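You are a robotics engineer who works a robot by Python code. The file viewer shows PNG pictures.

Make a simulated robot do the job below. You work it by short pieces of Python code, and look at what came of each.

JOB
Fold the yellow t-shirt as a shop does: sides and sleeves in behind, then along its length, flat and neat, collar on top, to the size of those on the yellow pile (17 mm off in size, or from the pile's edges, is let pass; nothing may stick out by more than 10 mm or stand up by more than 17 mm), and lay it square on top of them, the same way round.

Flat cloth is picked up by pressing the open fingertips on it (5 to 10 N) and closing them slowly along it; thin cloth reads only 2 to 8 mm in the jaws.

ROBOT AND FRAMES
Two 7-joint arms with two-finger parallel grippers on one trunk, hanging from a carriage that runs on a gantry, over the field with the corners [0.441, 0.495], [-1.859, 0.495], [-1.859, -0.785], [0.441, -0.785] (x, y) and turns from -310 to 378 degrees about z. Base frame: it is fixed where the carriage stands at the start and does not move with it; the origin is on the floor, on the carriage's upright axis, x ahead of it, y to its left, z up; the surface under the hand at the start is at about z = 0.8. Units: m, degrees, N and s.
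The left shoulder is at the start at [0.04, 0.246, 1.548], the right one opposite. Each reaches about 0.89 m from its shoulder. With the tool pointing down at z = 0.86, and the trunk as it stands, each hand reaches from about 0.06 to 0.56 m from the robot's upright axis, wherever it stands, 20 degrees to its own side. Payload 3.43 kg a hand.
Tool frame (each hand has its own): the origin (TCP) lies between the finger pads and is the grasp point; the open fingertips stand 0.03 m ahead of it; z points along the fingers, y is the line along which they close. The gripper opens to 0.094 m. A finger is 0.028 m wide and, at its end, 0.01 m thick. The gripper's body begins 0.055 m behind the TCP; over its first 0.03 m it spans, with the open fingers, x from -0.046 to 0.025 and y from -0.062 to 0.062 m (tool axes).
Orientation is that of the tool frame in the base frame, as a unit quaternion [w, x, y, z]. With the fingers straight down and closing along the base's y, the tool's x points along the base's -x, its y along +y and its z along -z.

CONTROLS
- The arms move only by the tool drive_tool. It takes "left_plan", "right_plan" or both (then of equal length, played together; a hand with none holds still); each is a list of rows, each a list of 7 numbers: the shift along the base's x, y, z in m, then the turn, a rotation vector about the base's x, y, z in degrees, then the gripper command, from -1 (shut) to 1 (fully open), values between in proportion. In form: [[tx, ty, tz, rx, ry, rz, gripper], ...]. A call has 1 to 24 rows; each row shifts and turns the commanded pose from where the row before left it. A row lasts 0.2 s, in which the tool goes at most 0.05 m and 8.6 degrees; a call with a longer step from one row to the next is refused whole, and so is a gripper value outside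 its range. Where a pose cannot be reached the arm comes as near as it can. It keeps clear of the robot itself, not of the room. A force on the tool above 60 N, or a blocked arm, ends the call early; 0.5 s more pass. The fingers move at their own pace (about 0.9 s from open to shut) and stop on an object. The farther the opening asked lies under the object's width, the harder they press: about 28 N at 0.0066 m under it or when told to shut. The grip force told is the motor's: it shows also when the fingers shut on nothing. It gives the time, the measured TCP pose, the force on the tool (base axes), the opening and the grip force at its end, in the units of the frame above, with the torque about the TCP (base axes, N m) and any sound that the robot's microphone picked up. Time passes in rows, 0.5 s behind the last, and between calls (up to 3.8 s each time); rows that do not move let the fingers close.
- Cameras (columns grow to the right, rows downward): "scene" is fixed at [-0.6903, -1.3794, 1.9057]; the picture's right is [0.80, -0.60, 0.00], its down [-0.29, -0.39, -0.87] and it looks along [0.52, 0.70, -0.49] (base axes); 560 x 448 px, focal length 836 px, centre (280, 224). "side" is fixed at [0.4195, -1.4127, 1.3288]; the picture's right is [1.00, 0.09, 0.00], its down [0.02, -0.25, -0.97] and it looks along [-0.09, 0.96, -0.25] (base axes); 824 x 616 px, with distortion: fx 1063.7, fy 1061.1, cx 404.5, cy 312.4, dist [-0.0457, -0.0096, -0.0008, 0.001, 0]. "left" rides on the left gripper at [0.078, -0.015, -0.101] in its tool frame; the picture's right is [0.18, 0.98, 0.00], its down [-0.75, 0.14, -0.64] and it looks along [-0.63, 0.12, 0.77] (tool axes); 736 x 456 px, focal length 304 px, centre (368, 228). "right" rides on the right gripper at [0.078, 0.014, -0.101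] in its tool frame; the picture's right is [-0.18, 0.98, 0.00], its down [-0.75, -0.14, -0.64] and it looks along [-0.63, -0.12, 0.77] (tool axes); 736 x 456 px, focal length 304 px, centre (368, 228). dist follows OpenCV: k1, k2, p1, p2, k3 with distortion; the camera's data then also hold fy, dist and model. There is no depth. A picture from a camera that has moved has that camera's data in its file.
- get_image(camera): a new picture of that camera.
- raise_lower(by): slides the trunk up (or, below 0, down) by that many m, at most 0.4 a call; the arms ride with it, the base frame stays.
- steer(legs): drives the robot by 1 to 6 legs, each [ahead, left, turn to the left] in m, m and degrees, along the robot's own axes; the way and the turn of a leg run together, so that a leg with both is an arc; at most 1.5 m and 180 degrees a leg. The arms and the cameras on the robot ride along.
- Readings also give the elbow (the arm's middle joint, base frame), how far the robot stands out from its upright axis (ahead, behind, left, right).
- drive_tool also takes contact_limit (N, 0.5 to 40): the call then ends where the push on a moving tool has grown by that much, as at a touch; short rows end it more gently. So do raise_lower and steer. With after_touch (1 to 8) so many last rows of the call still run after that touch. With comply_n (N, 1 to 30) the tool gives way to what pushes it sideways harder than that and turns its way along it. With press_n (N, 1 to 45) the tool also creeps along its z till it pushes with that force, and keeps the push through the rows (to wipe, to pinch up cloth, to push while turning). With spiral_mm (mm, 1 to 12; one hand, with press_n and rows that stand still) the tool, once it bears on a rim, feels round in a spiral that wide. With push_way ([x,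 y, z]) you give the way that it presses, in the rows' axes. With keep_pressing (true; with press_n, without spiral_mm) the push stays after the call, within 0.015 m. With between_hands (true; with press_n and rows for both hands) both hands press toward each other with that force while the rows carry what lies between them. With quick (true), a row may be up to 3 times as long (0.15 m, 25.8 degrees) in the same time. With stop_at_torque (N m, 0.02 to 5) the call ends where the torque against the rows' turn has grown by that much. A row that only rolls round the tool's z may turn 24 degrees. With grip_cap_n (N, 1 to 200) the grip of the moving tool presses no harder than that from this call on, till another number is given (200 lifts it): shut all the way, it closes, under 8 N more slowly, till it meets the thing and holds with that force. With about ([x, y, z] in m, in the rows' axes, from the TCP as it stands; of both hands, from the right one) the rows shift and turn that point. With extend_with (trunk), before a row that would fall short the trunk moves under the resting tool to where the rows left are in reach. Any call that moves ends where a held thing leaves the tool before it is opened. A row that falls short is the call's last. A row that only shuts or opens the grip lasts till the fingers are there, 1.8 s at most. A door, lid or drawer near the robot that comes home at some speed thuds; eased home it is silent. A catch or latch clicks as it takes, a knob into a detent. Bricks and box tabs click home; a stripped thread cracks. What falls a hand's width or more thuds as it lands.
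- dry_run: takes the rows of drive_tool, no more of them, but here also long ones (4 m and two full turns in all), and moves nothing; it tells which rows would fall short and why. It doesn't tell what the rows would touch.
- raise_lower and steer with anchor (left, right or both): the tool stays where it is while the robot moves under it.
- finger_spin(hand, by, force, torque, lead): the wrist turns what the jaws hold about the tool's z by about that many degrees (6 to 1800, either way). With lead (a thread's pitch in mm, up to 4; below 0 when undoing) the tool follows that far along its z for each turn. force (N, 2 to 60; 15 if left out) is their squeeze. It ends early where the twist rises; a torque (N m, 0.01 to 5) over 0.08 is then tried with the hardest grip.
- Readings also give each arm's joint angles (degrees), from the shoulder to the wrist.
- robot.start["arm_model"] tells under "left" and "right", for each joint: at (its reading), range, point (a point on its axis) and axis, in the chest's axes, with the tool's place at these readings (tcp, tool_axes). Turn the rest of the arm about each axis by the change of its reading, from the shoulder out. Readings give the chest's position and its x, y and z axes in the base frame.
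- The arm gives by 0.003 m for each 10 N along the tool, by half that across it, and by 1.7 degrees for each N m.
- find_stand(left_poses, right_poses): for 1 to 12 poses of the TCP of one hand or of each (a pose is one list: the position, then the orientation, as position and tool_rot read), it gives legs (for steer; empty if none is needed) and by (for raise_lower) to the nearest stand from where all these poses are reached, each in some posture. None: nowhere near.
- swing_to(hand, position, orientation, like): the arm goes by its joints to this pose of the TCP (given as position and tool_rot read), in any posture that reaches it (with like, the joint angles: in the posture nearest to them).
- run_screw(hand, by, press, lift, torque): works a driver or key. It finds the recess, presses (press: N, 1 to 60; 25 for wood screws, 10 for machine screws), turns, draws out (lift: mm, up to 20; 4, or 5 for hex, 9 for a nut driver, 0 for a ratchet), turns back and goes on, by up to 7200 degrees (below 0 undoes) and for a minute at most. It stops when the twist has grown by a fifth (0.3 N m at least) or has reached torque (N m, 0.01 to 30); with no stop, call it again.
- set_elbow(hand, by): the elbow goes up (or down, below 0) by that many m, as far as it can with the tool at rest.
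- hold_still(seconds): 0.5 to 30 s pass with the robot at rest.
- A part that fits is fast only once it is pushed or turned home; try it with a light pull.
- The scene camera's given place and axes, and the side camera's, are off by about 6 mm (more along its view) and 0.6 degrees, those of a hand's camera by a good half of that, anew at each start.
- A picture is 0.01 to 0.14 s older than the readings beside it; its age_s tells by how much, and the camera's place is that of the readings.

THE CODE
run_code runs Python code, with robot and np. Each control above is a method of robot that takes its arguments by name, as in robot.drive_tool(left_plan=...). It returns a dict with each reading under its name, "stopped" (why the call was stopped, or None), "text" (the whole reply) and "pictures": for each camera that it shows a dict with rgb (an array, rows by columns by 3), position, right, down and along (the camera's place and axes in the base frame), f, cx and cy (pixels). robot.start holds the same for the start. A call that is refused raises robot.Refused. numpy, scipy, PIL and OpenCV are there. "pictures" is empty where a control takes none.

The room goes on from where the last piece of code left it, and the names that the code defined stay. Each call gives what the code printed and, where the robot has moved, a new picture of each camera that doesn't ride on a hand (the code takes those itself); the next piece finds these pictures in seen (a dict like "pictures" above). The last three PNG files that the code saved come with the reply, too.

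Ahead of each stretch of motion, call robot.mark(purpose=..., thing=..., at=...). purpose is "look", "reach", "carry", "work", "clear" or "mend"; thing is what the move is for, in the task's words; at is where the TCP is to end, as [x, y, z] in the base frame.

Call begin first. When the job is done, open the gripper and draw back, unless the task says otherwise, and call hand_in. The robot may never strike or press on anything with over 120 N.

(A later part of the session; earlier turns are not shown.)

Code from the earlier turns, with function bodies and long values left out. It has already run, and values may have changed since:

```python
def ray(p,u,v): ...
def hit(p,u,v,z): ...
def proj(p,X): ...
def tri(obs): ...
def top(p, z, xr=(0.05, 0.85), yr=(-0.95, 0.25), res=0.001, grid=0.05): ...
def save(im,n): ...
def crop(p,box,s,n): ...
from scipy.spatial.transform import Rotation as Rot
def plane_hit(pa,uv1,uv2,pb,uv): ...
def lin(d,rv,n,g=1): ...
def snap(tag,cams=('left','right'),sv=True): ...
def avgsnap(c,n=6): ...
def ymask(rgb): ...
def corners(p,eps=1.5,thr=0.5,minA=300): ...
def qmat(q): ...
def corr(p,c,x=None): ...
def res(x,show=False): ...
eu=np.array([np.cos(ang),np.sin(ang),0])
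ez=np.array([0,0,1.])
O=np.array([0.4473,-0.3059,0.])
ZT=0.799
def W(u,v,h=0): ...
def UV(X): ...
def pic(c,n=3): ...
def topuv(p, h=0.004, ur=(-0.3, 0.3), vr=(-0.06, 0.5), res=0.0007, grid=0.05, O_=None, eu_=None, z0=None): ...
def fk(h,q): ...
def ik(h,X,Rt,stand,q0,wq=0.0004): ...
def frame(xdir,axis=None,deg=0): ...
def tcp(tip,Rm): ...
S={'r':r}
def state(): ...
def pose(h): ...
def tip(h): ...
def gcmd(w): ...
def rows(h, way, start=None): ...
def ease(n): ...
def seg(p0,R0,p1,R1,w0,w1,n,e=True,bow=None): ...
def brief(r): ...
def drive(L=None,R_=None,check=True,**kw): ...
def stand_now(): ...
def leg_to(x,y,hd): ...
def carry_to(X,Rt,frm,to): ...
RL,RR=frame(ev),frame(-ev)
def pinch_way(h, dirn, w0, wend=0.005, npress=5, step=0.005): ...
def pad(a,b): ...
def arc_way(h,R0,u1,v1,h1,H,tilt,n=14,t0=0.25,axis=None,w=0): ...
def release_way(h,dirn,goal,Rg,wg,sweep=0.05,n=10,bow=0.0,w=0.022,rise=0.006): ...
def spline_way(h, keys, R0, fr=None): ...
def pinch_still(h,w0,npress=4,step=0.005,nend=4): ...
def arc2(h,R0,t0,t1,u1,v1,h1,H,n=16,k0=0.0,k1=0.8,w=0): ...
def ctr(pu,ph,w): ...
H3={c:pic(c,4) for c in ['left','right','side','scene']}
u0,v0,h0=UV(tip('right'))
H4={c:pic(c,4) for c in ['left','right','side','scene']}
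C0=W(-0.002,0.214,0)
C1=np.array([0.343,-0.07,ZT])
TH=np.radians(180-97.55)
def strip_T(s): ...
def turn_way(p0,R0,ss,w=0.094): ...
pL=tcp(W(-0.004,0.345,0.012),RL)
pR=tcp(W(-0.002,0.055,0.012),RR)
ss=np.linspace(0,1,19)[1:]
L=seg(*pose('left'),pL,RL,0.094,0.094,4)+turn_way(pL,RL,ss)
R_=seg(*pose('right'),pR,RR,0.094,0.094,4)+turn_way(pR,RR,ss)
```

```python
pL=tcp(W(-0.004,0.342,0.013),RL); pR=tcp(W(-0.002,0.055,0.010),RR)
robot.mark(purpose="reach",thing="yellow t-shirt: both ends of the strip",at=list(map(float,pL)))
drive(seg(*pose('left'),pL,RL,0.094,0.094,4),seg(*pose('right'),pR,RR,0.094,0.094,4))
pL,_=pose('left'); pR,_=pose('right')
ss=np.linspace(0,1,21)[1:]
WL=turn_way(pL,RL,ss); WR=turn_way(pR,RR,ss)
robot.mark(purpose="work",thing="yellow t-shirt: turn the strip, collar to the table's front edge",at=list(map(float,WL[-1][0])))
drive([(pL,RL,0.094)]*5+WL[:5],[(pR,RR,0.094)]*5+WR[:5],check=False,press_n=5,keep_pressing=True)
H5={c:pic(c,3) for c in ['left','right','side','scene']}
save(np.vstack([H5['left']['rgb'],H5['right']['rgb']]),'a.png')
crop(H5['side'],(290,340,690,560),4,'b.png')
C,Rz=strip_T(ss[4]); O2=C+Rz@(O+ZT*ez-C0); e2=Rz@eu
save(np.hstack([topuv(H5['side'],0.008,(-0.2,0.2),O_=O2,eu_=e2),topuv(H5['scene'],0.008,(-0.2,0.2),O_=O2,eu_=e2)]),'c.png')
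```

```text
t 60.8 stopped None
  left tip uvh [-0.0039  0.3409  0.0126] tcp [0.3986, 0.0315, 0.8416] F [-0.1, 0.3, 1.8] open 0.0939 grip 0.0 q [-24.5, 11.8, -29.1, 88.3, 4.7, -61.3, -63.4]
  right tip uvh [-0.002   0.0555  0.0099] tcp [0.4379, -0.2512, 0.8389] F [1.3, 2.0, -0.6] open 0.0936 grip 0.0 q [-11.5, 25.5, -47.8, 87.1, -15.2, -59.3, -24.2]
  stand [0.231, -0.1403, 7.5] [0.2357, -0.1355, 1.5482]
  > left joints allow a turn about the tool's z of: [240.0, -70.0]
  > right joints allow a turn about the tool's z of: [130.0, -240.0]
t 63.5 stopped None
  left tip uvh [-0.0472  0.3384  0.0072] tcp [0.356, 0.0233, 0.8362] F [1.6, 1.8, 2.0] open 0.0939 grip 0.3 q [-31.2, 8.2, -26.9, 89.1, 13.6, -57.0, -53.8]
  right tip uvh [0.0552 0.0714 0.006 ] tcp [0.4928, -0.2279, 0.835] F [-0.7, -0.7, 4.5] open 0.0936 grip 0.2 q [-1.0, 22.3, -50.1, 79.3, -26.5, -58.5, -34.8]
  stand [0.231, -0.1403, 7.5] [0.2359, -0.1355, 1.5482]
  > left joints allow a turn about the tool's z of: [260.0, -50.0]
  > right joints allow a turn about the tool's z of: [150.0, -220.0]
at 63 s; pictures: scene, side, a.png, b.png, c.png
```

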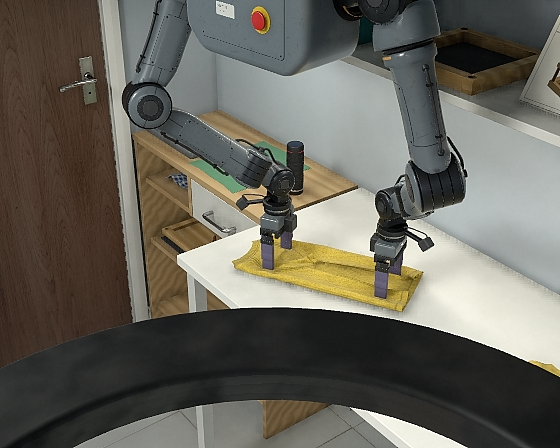

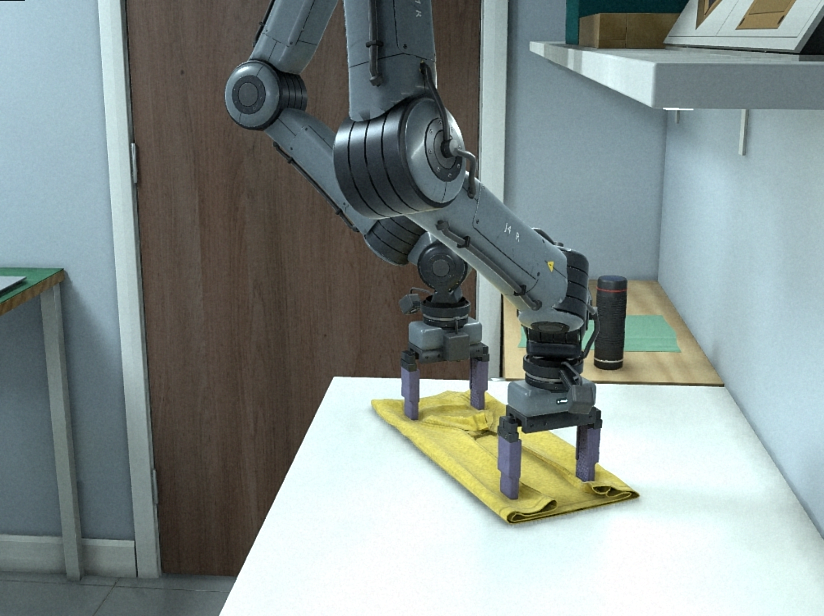

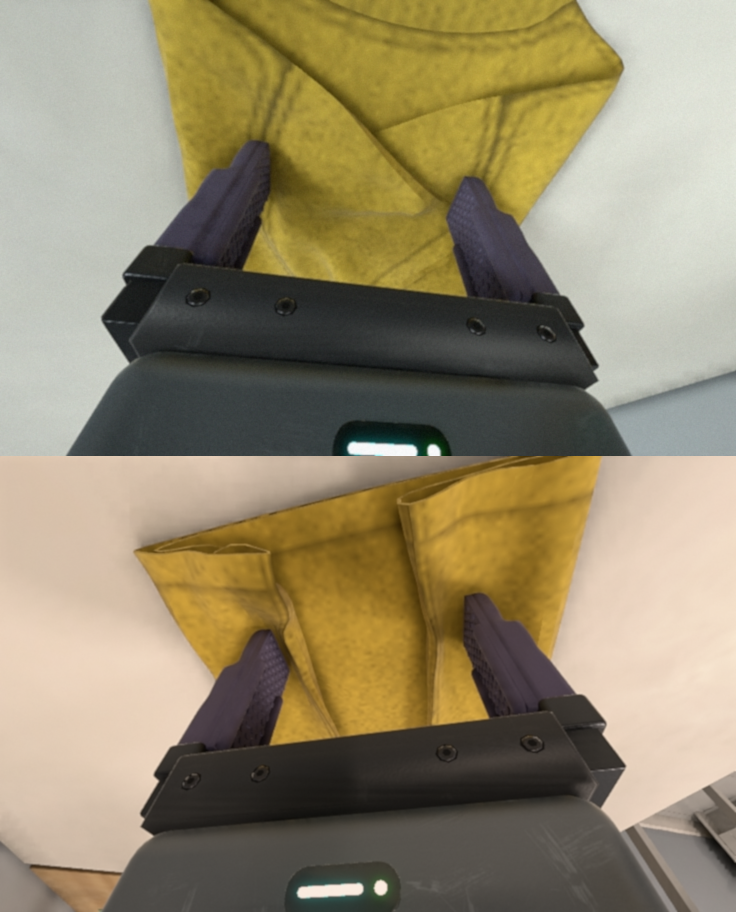

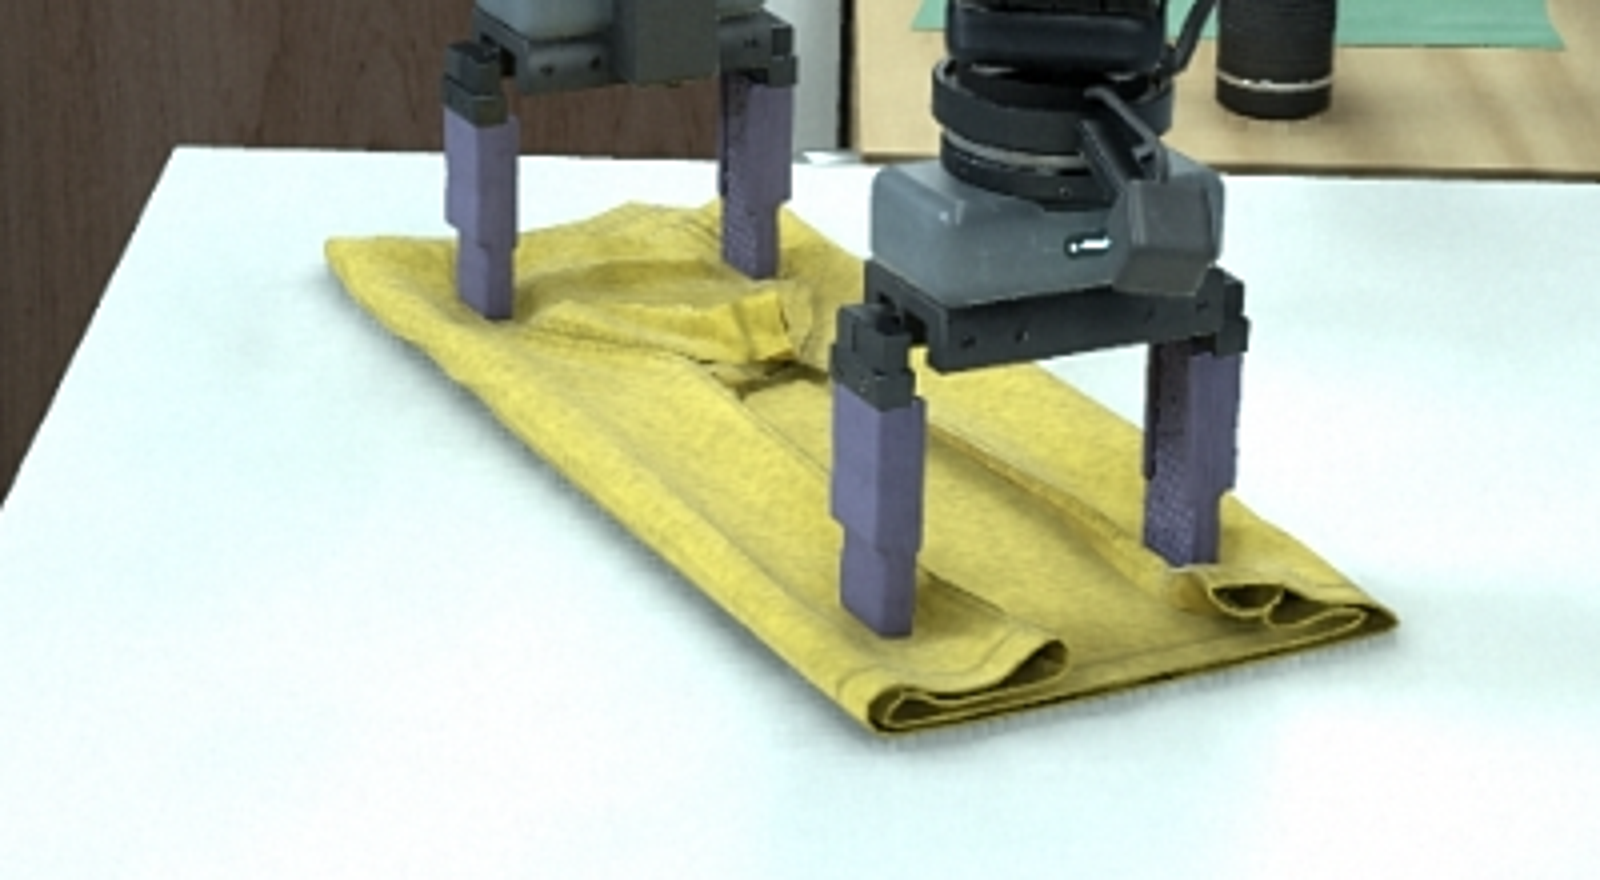

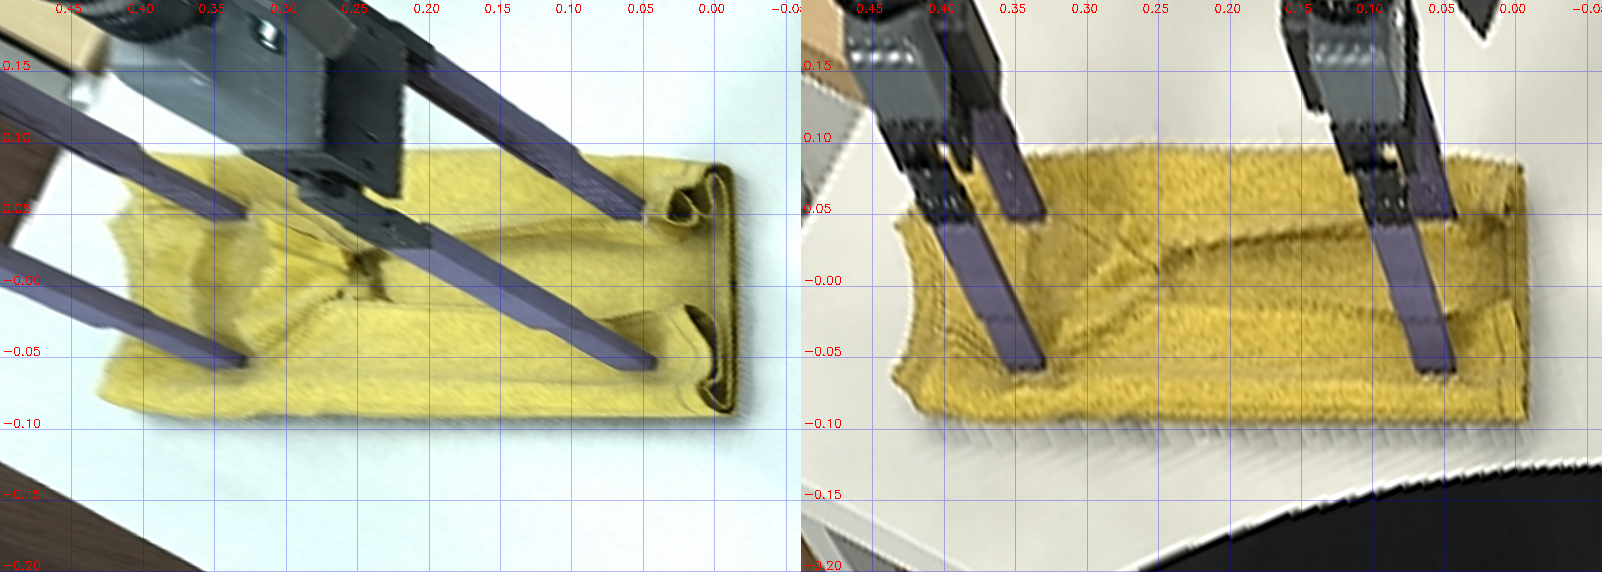

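```python
a=dict(left_plan=rows('left',WL[5:],start=WL[4][:2]),right_plan=rows('right',WR[5:],start=WR[4][:2]))
r=robot.drive_tool(**a,press_n=5); S['r']=r; brief(r)
H6={c:pic(c,3) for c in ['left','right','side','scene']}
save(np.vstack([H6['left']['rgb'],H6['right']['rgb']]),'a.png')
crop(H6['side'],(240,340,640,560),4,'b.png')
C,Rz=strip_T(1); O2=C+Rz@(O+ZT*ez-C0); e2=Rz@eu; print(O2,e2)
save(np.hstack([topuv(H6['side'],0.008,(-0.2,0.2),O_=O2,eu_=e2),topuv(H6['scene'],0.008,(-0.2,0.2),O_=O2,eu_=e2)]),'c.png')
```

```text
t 66.3 stopped stopped in row 12 (right hand): the arm was blocked; the commanded pose is now the measured one
  left tip uvh [-0.1637  0.2772  0.0065] tcp [0.2483, -0.0527, 0.8355] F [0.0, 0.8, 2.9] open 0.0939 grip 0.2 q [-46.5, -8.9, -21.8, 86.1, 28.6, -38.8, -27.1]
  right tip uvh [0.1082 0.1918 0.0069] tcp [0.5292, -0.1015, 0.8359] F [0.3, 1.5, 2.4] open 0.0936 grip 0.1 q [19.7, 6.8, -69.9, 58.8, -36.5, -53.9, -62.8]
  stand [0.2309, -0.1403, 7.5] [0.2358, -0.1355, 1.5481]
  > left joints allow a turn about the tool's z of: [330.0, 0.0]
  > right joints allow a turn about the tool's z of: [160.0, -180.0]
  > the left upper arm leant on something, up to 41 N
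  > hardest press of base, trunk or arm so far: 37 N
  > stops so far: 1
  > stopped in row 12 (right hand): the arm was blocked; the commanded pose is now the measured one
[ 0.557 -0.068  0.799] [0. 1. 0.]
at 66 s; hardest press of base, trunk or arm so far: 37 N; pictures: scene, side, a.png, b.png, c.png
```

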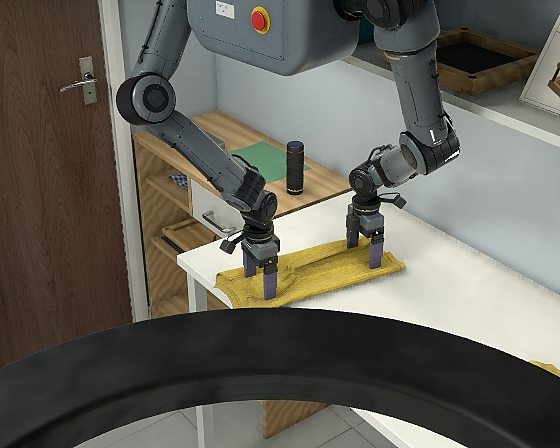

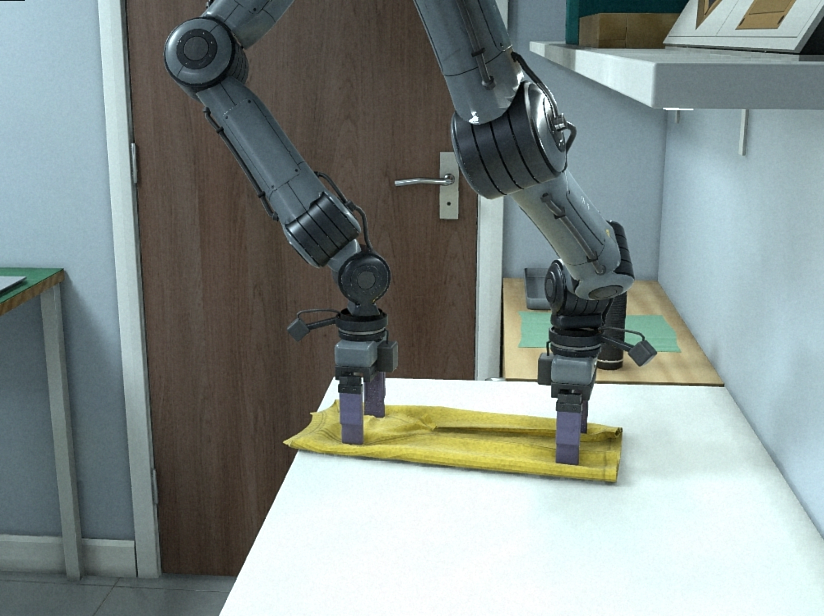

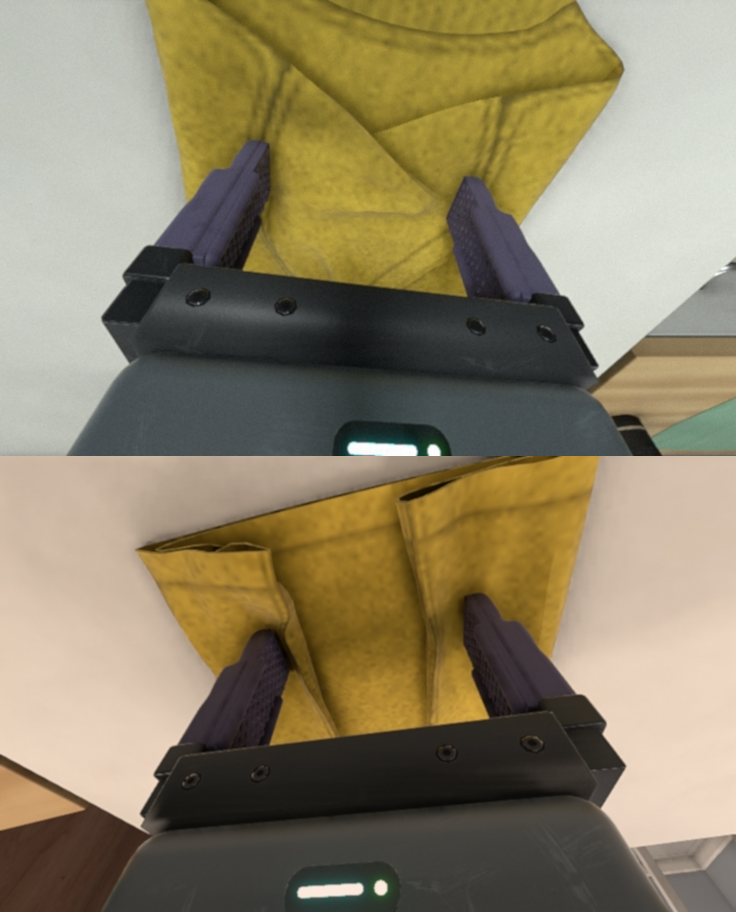

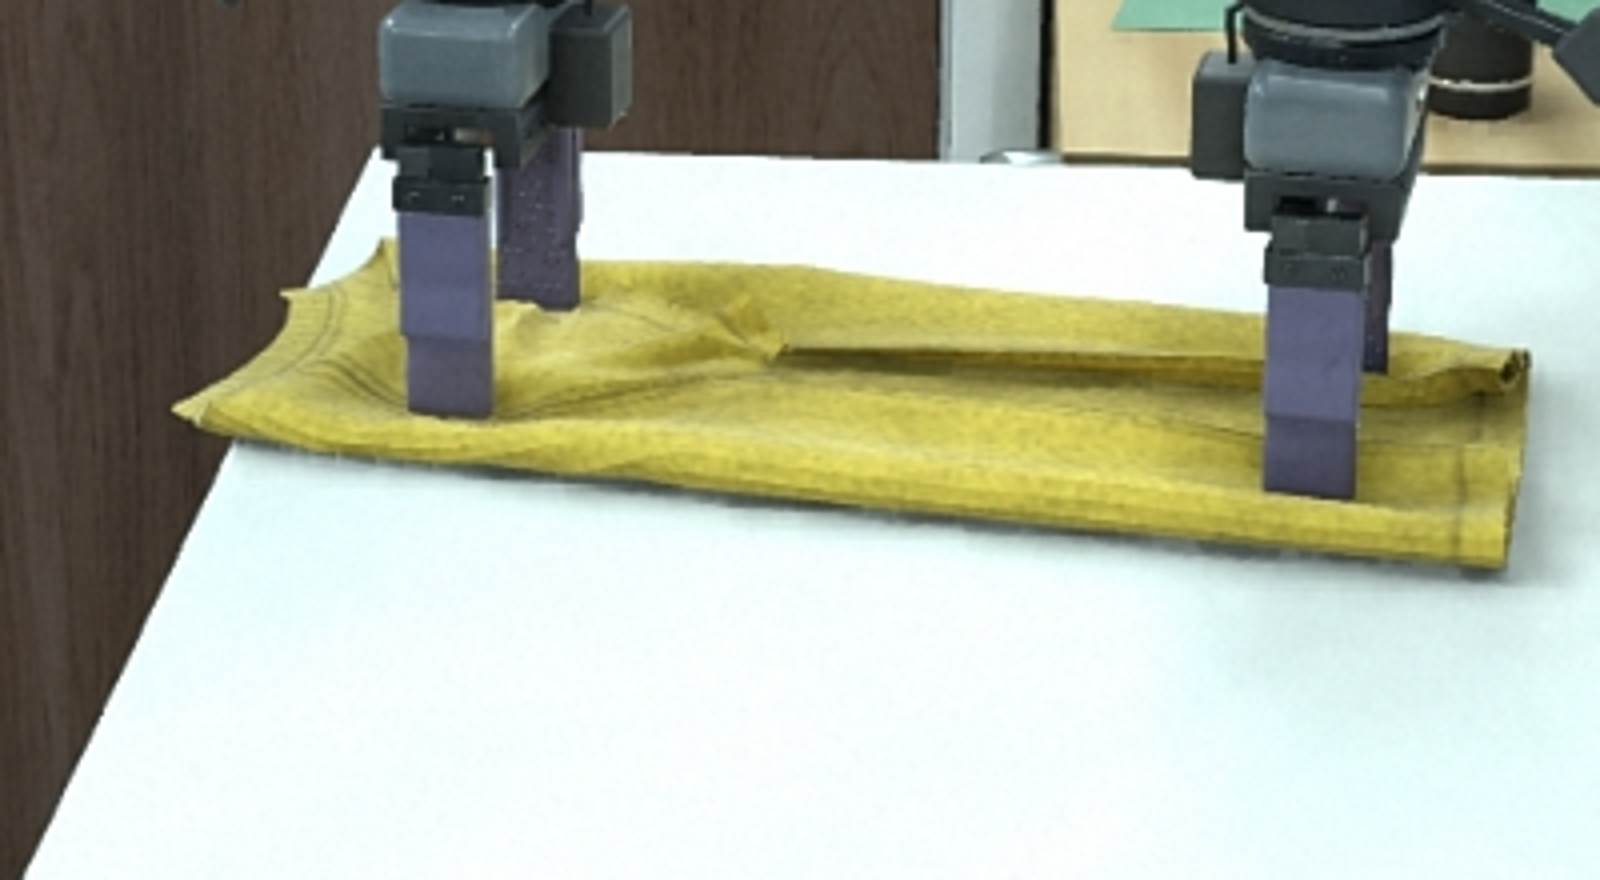

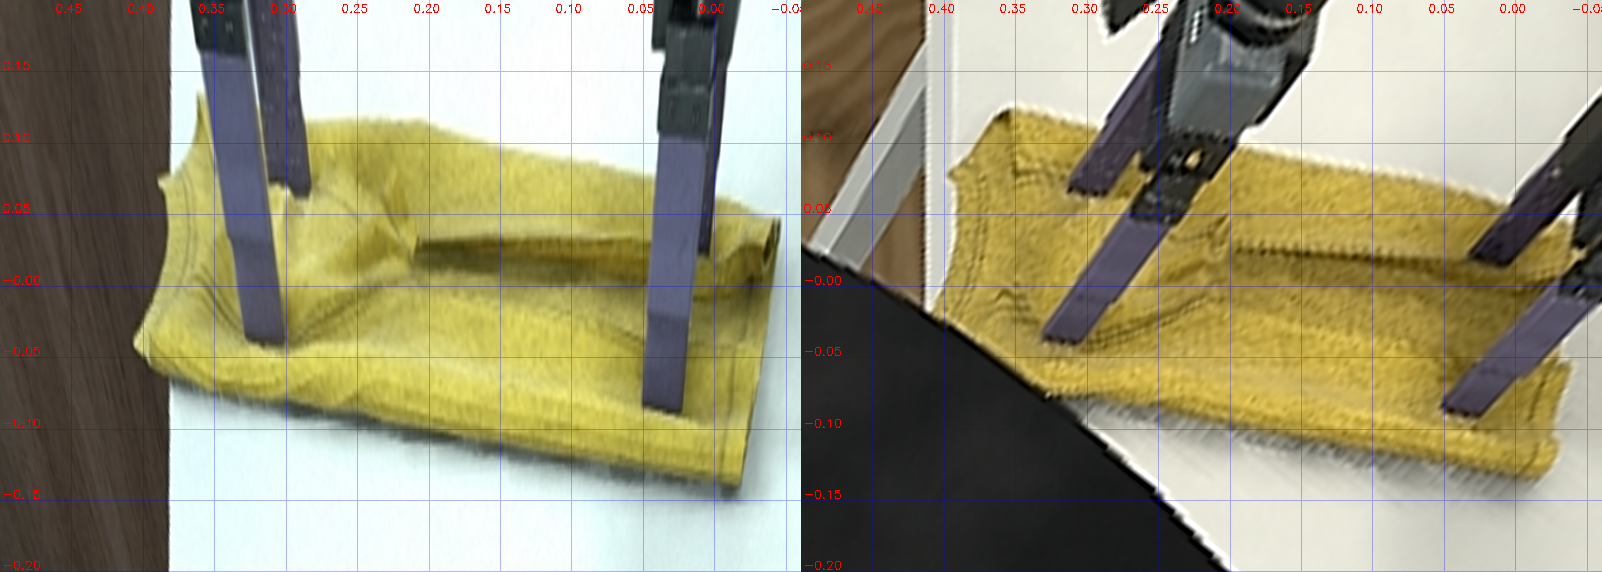

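```python
print(r['text'])
def yaw(h):
    x=pose(h)[1][:,0]; return np.degrees(np.arctan2(x[1],x[0]))
print(yaw('left'),yaw('right'))
pl,Rl=pose('left'); pr,Rr=pose('right')
d=pr-pl; da=-np.arctan2(d[1],d[0]); print('line angle',np.degrees(da),np.linalg.norm(d))
def slide_way(p0,R0,piv,piv1,da,n,dz=0,w=0.094):
    out=[]
    for s in ease(n):
        Rz=Rot.from_rotvec(ez*da*s).as_matrix()
        out.append((piv+(piv1-piv)*s+Rz@(p0-piv)+ez*dz*min(1,s*6),Rz@R0,w))
    return out
piv1=np.array([0.208,-0.053,pl[2]])
L=slide_way(pl,Rl,pl,piv1,da,6,-0.0005); R_=slide_way(pr,Rr,pl,piv1,da,6,-0.001)
print(robot.dry_run(left_plan=rows('left',L),right_plan=rows('right',R_))['text'])
stn=(*stand_now(),0)
for h in ['left','right']:
    q=np.array(r[h+'_joint angles']); _,_,pts=fk(h,q); Sx,E,Wr=pts[1],pts[3],pts[5]
    ax=(Wr-Sx)/np.linalg.norm(Wr-Sx)
    print(h,[ (a,(Sx+Rot.from_rotvec(ax*np.radians(a)).apply(E-Sx)).round(3).tolist()) for a in (-60,-30,-10,0,10,30,60)])
```

```text
t: 66.3
left_position: [0.2483, -0.0527, 0.8355]
left_tool_rot: [0.005, 0.085, 0.996, 0.002]
left_contact_force: [0.0, 0.8, 2.9]
left_wrist_torque: [-0.2, 0.16, -0.02]
left_opening: 0.0939
left_gripper_force: 0.2
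left_joint angles: [-46.5, -8.9, -21.8, 86.1, 28.6, -38.8, -27.1]
left_elbow: [0.031, 0.021, 1.298]
right_position: [0.5292, -0.1015, 0.8359]
right_tool_rot: [0.001, 0.996, -0.088, 0.003]
right_contact_force: [0.3, 1.5, 2.4]
right_wrist_torque: [-0.39, 0.16, 0.19]
right_opening: 0.0936
right_gripper_force: 0.1
right_joint angles: [19.7, 6.8, -69.9, 58.8, -36.5, -53.9, -62.8]
right_elbow: [0.434, -0.368, 1.232]
left joints allow a turn about the tool's z of: [330.0, 0.0]
right joints allow a turn about the tool's z of: [160.0, -180.0]
the left upper arm leant on something, up to 41 N
trunk travel left (down, up): [-0.781, 0.0]
robot x, y, heading: [0.2309, -0.1403, 7.5]
stands out: [0.39, 0.26, 0.31, 0.34]
chest position: [0.2358, -0.1355, 1.5481]
chest axes: [[0.9909, 0.1343, 0.0001], [-0.1343, 0.9909, 0.0], [-0.0001, 0.0, 1.0]]
hardest press of base, trunk or arm so far: 37 N
stops so far: 1
stopped in row 12 (right hand): the arm was blocked; the commanded pose is now the measured one
170.24290401625012 -10.098074790945946
line angle 9.85547702005807 0.28510771648624317
every row is in reach
left [(-60, [-0.088, -0.001, -0.195]), (-30, [-0.16, 0.079, -0.218]), (-10, [-0.181, 0.147, -0.239]), (0, [-0.182, 0.182, -0.25]), (10, [-0.176, 0.217, -0.262]), (30, [-0.146, 0.282, -0.283]), (60, [-0.062, 0.35, -0.308])]
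right [(-60, [0.278, -0.214, -0.241]), (-30, [0.23, -0.252, -0.282]), (-10, [0.187, -0.259, -0.306]), (0, [0.165, -0.257, -0.316]), (10, [0.142, -0.251, -0.325]), (30, [0.099, -0.228, -0.334]), (60, [0.052, -0.171, -0.332])]
at 66 s; hardest press of base, trunk or arm so far: 37 N; pictures: scene, side
```

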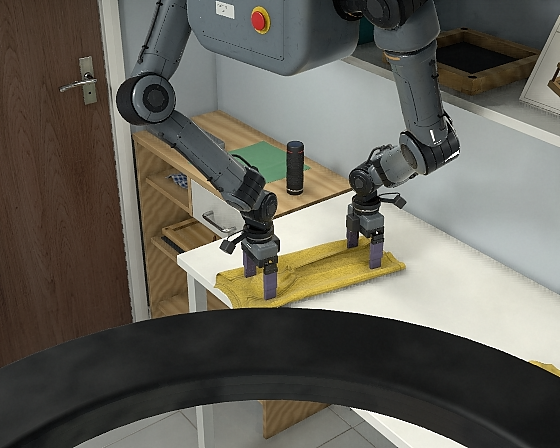

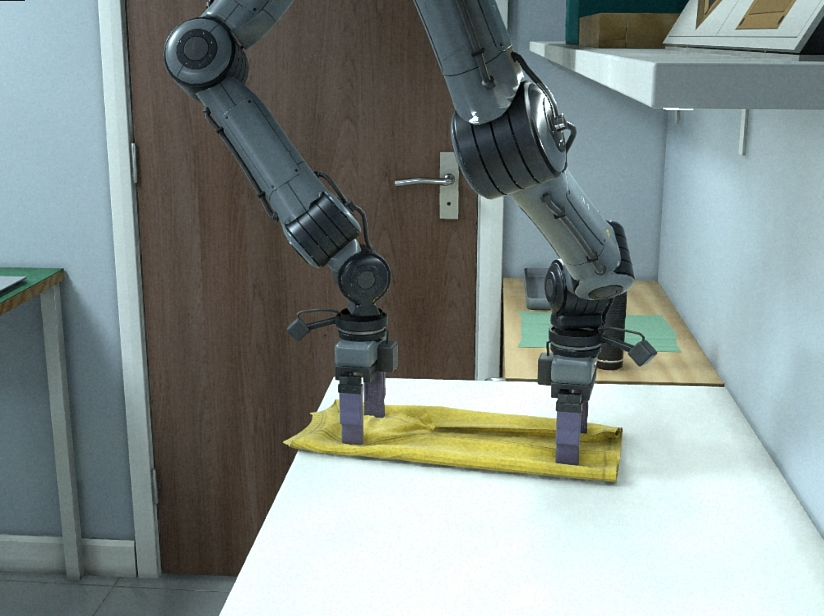

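```python
robot.mark(purpose="mend",thing="left elbow clear of the trunk",at=list(map(float,pl)))
r=robot.set_elbow(hand='left',by=-0.04); S['r']=r; brief(r); print(r['left_elbow'])
if r['left_joint angles'][1]>0:
    pl,Rl=pose('left'); pr,Rr=pose('right')
    piv1=np.array([0.208,-0.053,pl[2]])
    L=slide_way(pl,Rl,pl,piv1,da,7,0.8352-pl[2]); R_=slide_way(pr,Rr,pl,piv1,da,7,0.8348-pr[2])
    robot.mark(purpose="work",thing="yellow t-shirt: turn the strip, collar to the table's front edge",at=list(map(float,L[-1][0])))
    drive(L,R_)
    H7={c:pic(c,3) for c in ['left','right','side','scene']}
    save(np.vstack([H7['left']['rgb'],H7['right']['rgb']]),'a.png')
    crop(H7['side'],(240,340,640,560),4,'b.png')
    save(np.hstack([top(H7[c],0.807,(0.08,0.62),(-0.2,0.1),0.0006) for c in ['side','scene']]),'c.png')
```

```text
t 67.6 stopped None
  left tip uvh [-0.164   0.2771  0.0066] tcp [0.2481, -0.0528, 0.8356] F [0.2, 1.2, 2.4] open 0.0939 grip 0.0 q [-36.3, 10.5, -45.2, 85.9, 29.3, -48.5, 2.9]
  right tip uvh [0.1081 0.1917 0.0068] tcp [0.5291, -0.1016, 0.8358] F [0.6, 0.8, 2.6] open 0.0936 grip 0.1 q [19.7, 6.8, -69.9, 58.7, -36.4, -53.8, -62.9]
  stand [0.231, -0.1403, 7.5] [0.2359, -0.1355, 1.5484]
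  > hardest press of base, trunk or arm so far: 37 N
  > stops so far: 1
[0.057, 0.129, 1.264]
t 69.6 stopped None
  left tip uvh [-0.2031  0.2821  0.0066] tcp [0.2087, -0.0529, 0.8356] F [0.3, -0.1, 3.9] open 0.0939 grip 0.1 q [-41.3, 9.8, -43.5, 85.5, 30.2, -43.4, 10.5]
  right tip uvh [0.0793 0.2441 0.0065] tcp [0.4937, -0.0533, 0.8355] F [1.4, -0.2, 3.3] open 0.0936 grip 0.1 q [20.7, 0.2, -76.3, 54.0, -35.1, -54.0, -67.2]
  stand [0.231, -0.1402, 7.5] [0.236, -0.1354, 1.5486]
  > left joints allow a turn about the tool's z of: [330.0, -60.0]
  > right joints allow a turn about the tool's z of: [130.0, -170.0]
  > hardest press of base, trunk or arm so far: 37 N
  > stops so far: 1
at 70 s; hardest press of base, trunk or arm so far: 37 N; pictures: scene, side, a.png, b.png, c.png
```

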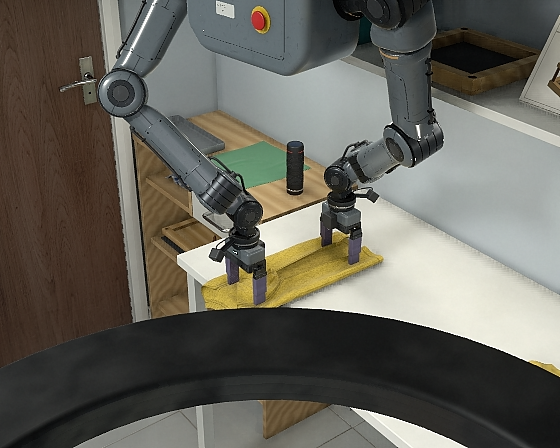

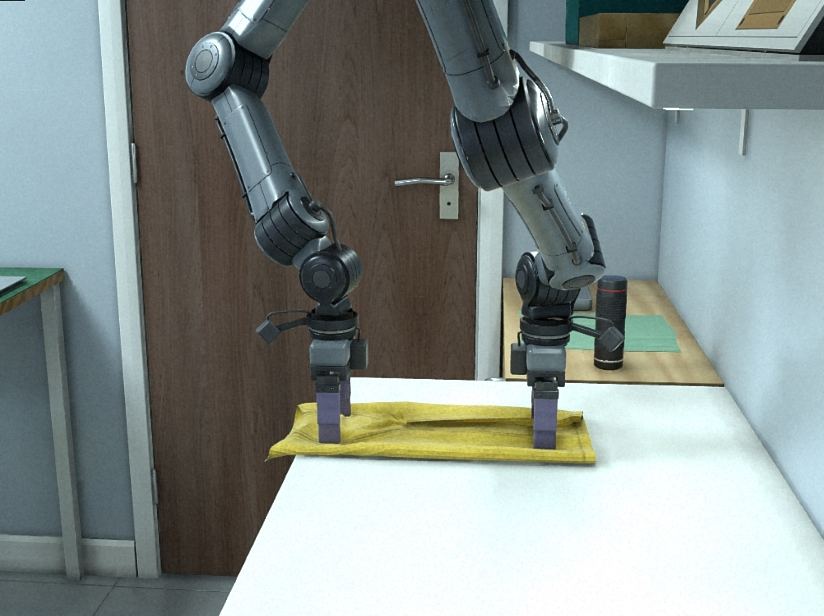

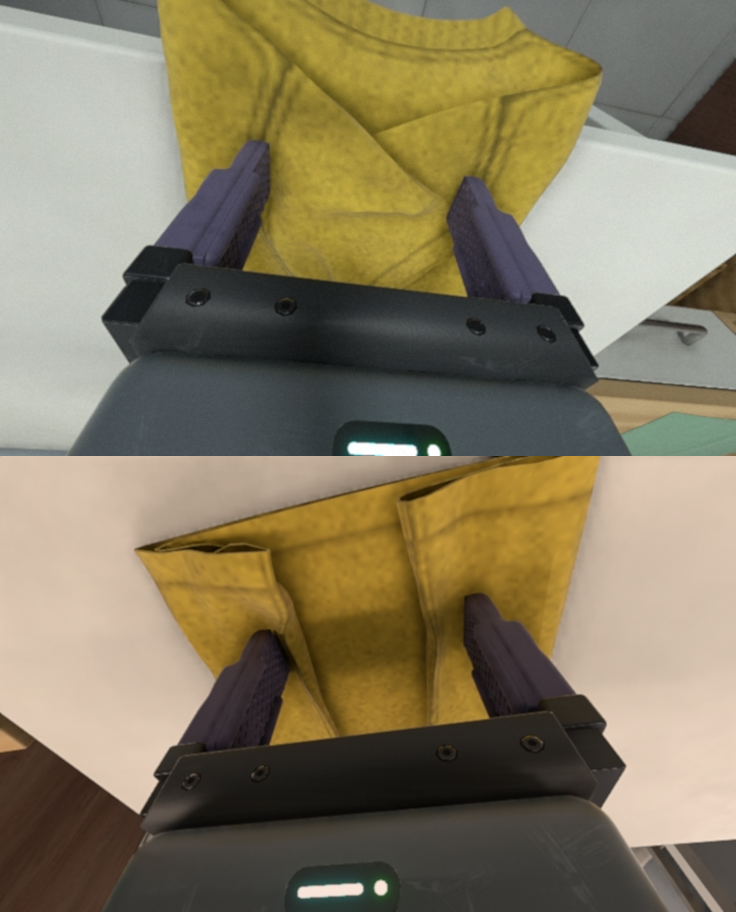

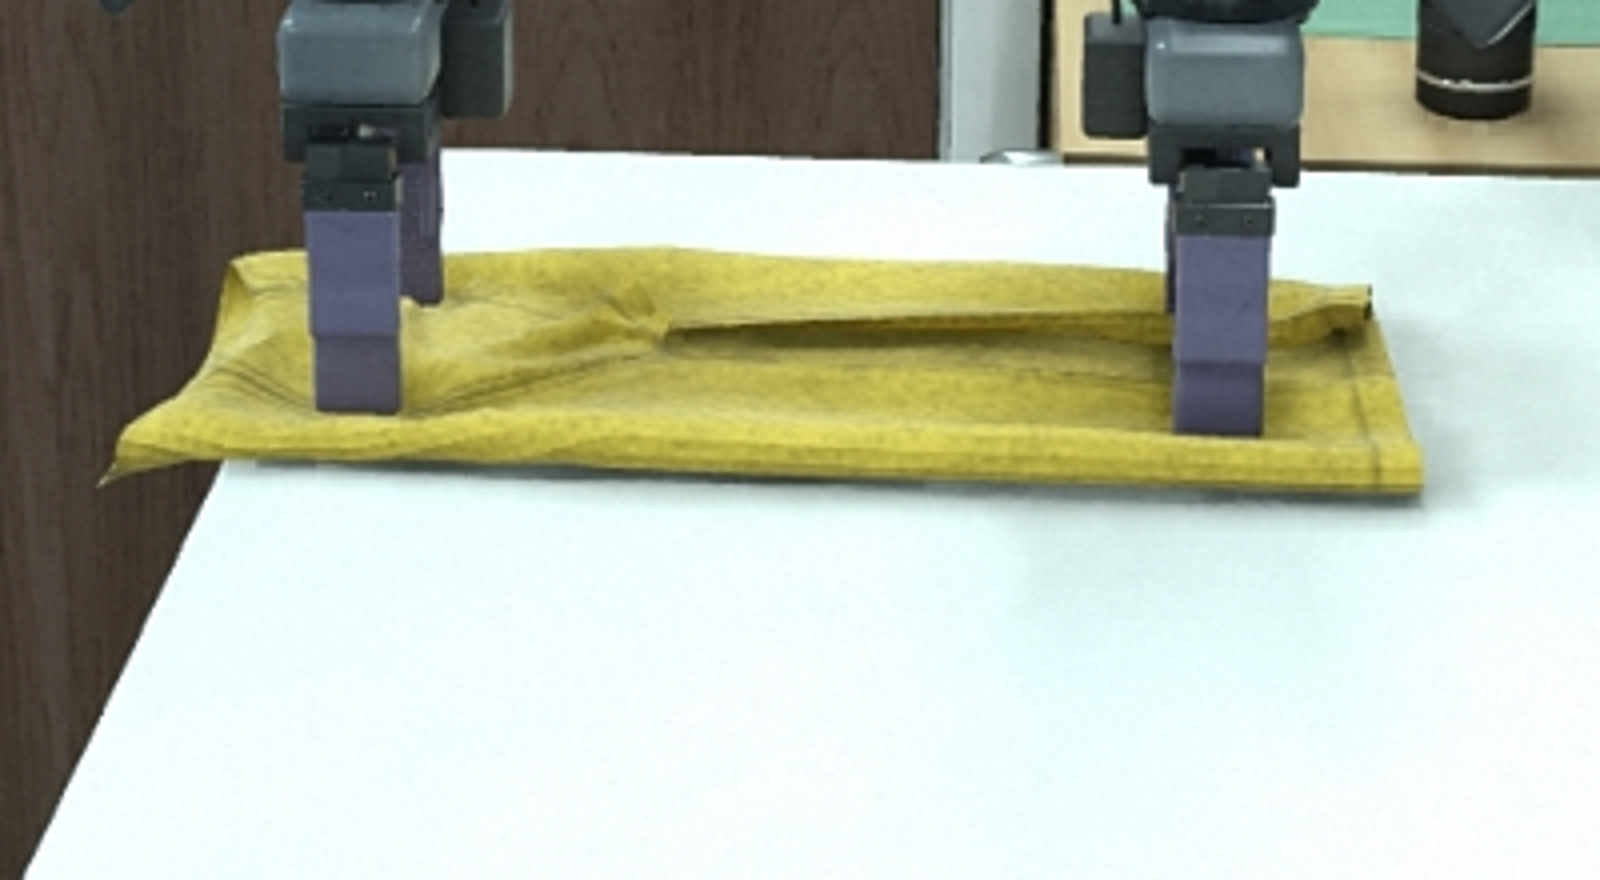

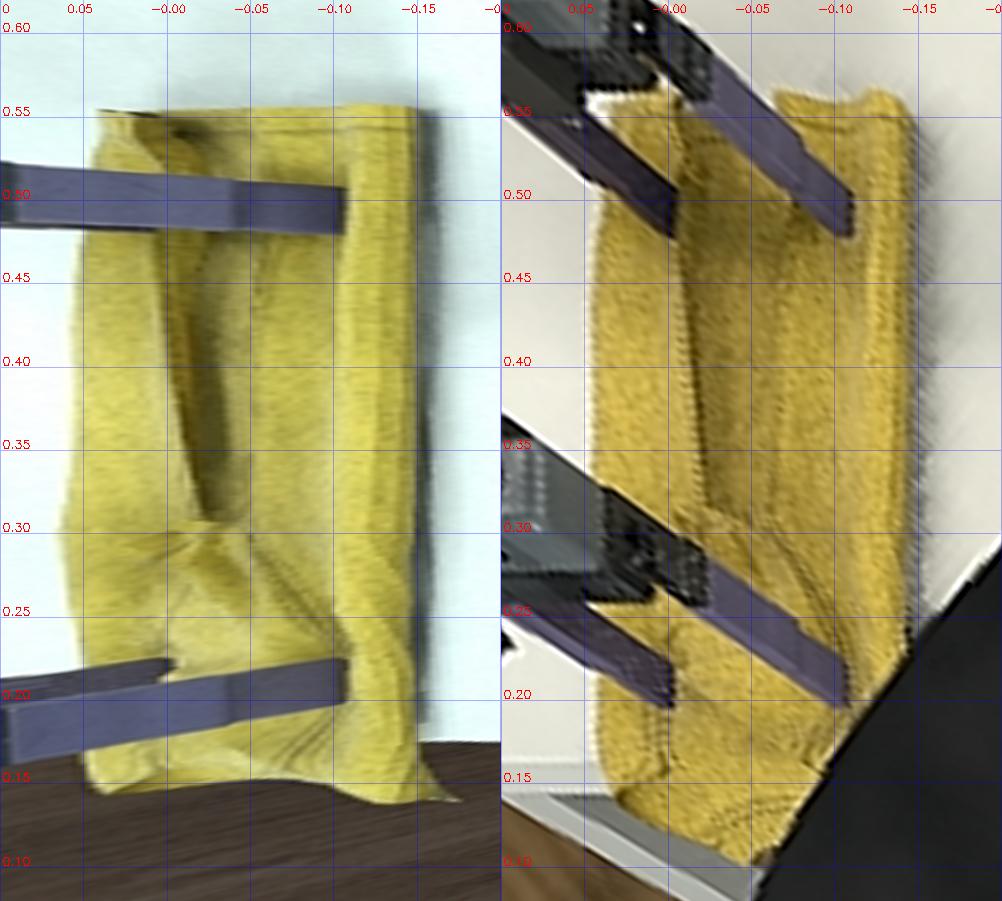

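```python
ex=np.array([1.,0,0]); ey=np.array([0,1.,0]); YC=-0.053
def B(x,y,h): return np.array([x,y,ZT+h])
def FR(h,t): return frame(ey if h=='left' else -ey,ey,t)   # t<0: fingers point ahead (+x)
path=[(0.10,0.02,-60),(0.168,0.003,-60),(0.12,0.08,-45),(0.08,0.135,-25),(0.2,0.13,10),(0.3,0.08,40),(0.363,0.035,52),(0.42,0.06,52)]
for stand in [(0.11,YC,0,-0.10),(0.06,YC,0,-0.14),(0.16,YC,0,-0.10)]:
    print(stand)
    q=np.array([-35,15,-60,70,50,0,-40.])
    for x,hh,t in path:
        Rm=FR('left',t); q[1]=max(q[1],12); q,e,pts=ik('left',tcp(B(x,YC+0.06,hh),Rm),Rm,stand,q)
        print('  ',x,hh,t,q.round(0),round(e,4),'elbow',pts[3].round(2),'wrist',pts[5].round(2))
ST2=(0.11,YC,0)
for sp in (0.055,0.06,0.065,0.075):
    pl2,Rl2=carry_to(tcp(B(0.095,YC+sp,0.125),FR('left',-60)),FR('left',-60),ST2,stand_now())
    pr2,Rr2=carry_to(tcp(B(0.095,YC-sp,0.125),FR('right',-60)),FR('right',-60),ST2,stand_now())
    pl,Rl=pose('left'); pr,Rr=pose('right')
    L=[(pl+ez*0.02,Rl,0.094)]+seg(pl+ez*0.02,Rl,pl2,Rl2,0.094,0.07,17,bow=ez*0.03+ey*0.03); R_=[(pr+ez*0.02,Rr,0.094)]+seg(pr+ez*0.02,Rr,pr2,Rr2,0.094,0.07,17,bow=ez*0.03-ey*0.03)
    print(sp,robot.dry_run(left_plan=rows('left',L),right_plan=rows('right',R_))['text'])
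print(np.abs(np.array(rows('left',L))).max(0),np.linalg.norm(np.array(rows('right',R_))[:,3:6],axis=1).max())
```

```text
(0.11, -0.053, 0, -0.1)
   0.1 0.02 -60 [-43.   2. -65.  55.  77.  25. -53.] 0.0 elbow [-0.07  0.17  1.19] wrist [-0.09  0.01  0.93]
   0.168 0.003 -60 [-37.   5. -66.  61.  72.  17. -58.] 0.0 elbow [-0.04  0.19  1.17] wrist [-0.02  0.01  0.91]
   0.12 0.08 -45 [-46.  17. -73.  94.  73.  -0. -77.] 0.0 elbow [-0.08  0.26  1.21] wrist [-0.04  0.01  1.03]
   0.08 0.135 -25 [-54.  20. -75. 116.  77. -18. -96.] 0.0 elbow [-0.11  0.28  1.25] wrist [-0.01  0.01  1.13]
   0.2 0.13 10 [ -53.  -23.  -37.  125.   84.  -50. -162.] 0.004 elbow [-0.08  0.04  1.24] wrist [0.21 0.02 1.15]
   0.3 0.08 40 [ -16.   -9.  -19.   98.    0. -115.  -69.] 0.0046 elbow [0.08 0.13 1.12] wrist [0.42 0.02 1.06]
   0.363 0.035 52 [   5.  -14.   -9.   63.   -0. -115.  -73.] 0.0079 elbow [0.21 0.11 1.12] wrist [0.53 0.01 0.98]
   0.42 0.06 52 [  16.  -15.   -6.   53.   -0. -115.  -74.] 0.0155 elbow [0.27 0.1  1.14] wrist [0.59 0.01 1.  ]
(0.06, -0.053, 0, -0.14)
   0.1 0.02 -60 [-43.  11. -69.  77.  75.  16. -66.] 0.0 elbow [-0.12  0.23  1.15] wrist [-0.09  0.01  0.93]
   0.168 0.003 -60 [-36.  11. -67.  80.  70.  10. -69.] 0.0 elbow [-0.09  0.23  1.13] wrist [-0.02  0.01  0.91]
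   0.12 0.08 -45 [-46.  19. -72. 108.  73.  -5. -88.] 0.0 elbow [-0.13  0.28  1.17] wrist [-0.04  0.01  1.03]
   0.08 0.135 -25 [ -54.   17.  -73.  127.   80.  -20. -109.] 0.0 elbow [-0.16  0.27  1.21] wrist [-0.01  0.01  1.13]
   0.2 0.13 10 [ -51.  -23.  -40.  132.   84.  -49. -164.] 0.008 elbow [-0.12  0.04  1.2 ] wrist [0.18 0.02 1.14]
   0.3 0.08 40 [ -14.  -10.  -18.  103.    0. -115.  -69.] 0.0091 elbow [0.05 0.13 1.08] wrist [0.4  0.02 1.06]
   0.363 0.035 52 [   7.  -15.   -9.   69.   -0. -115.  -73.] 0.0152 elbow [0.17 0.1  1.09] wrist [0.51 0.02 0.99]
   0.42 0.06 52 [  44.  -20.  -19.    8.   57. -115. -126.] 0.0 elbow [0.34 0.07 1.2 ] wrist [0.59 0.01 0.99]
(0.16, -0.053, 0, -0.1)
   0.1 0.02 -60 [-47.  -6. -55.  43.  77.  39. -47.] 0.0 elbow [-0.03  0.13  1.21] wrist [-0.09  0.01  0.93]
   0.168 0.003 -60 [-42.   0. -59.  54.  72.  28. -55.] 0.0 elbow [-0.02  0.17  1.19] wrist [-0.02  0.01  0.91]
   0.12 0.08 -45 [-53.  15. -69.  89.  72.   8. -74.] 0.0 elbow [-0.06  0.25  1.24] wrist [-0.04  0.01  1.03]
   0.08 0.135 -25 [-61.  19. -72. 111.  73. -10. -91.] 0.0 elbow [-0.08  0.28  1.28] wrist [-0.01  0.01  1.13]
   0.2 0.13 10 [ -59.  -23.  -38.  126.   84.  -48. -162.] 0.0017 elbow [-0.05  0.04  1.27] wrist [0.22 0.01 1.15]
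   0.3 0.08 40 [ -23.   -7.  -22.  102.    0. -115.  -67.] 0.0032 elbow [0.1  0.14 1.13] wrist [0.43 0.01 1.05]
   0.363 0.035 52 [  -5.  -13.  -12.   75.   -0. -115.  -72.] 0.0069 elbow [0.2  0.11 1.12] wrist [0.52 0.01 0.98]
   0.42 0.06 52 [   0.  -14.  -10.   74.   -0. -115.  -73.] 0.0117 elbow [0.23 0.11 1.12] wrist [0.57 0.02 1.01]
0.055 right hand would fall short: row 18 (row 18: the arm would meet the other arm; short by 0.01 m and 3.0 degrees; another posture of the arm reaches the last pose; with extend_with the robot looks for a place from which the rows are in reach)
0.06 every row is in reach
0.065 every row is in reach
0.075 every row is in reach
[0.0018 0.0055 0.02   3.7281 3.1987 5.5954 1.    ] 7.434200856800965
at 70 s; hardest press of base, trunk or arm so far: 37 N; pictures: scene, side
```

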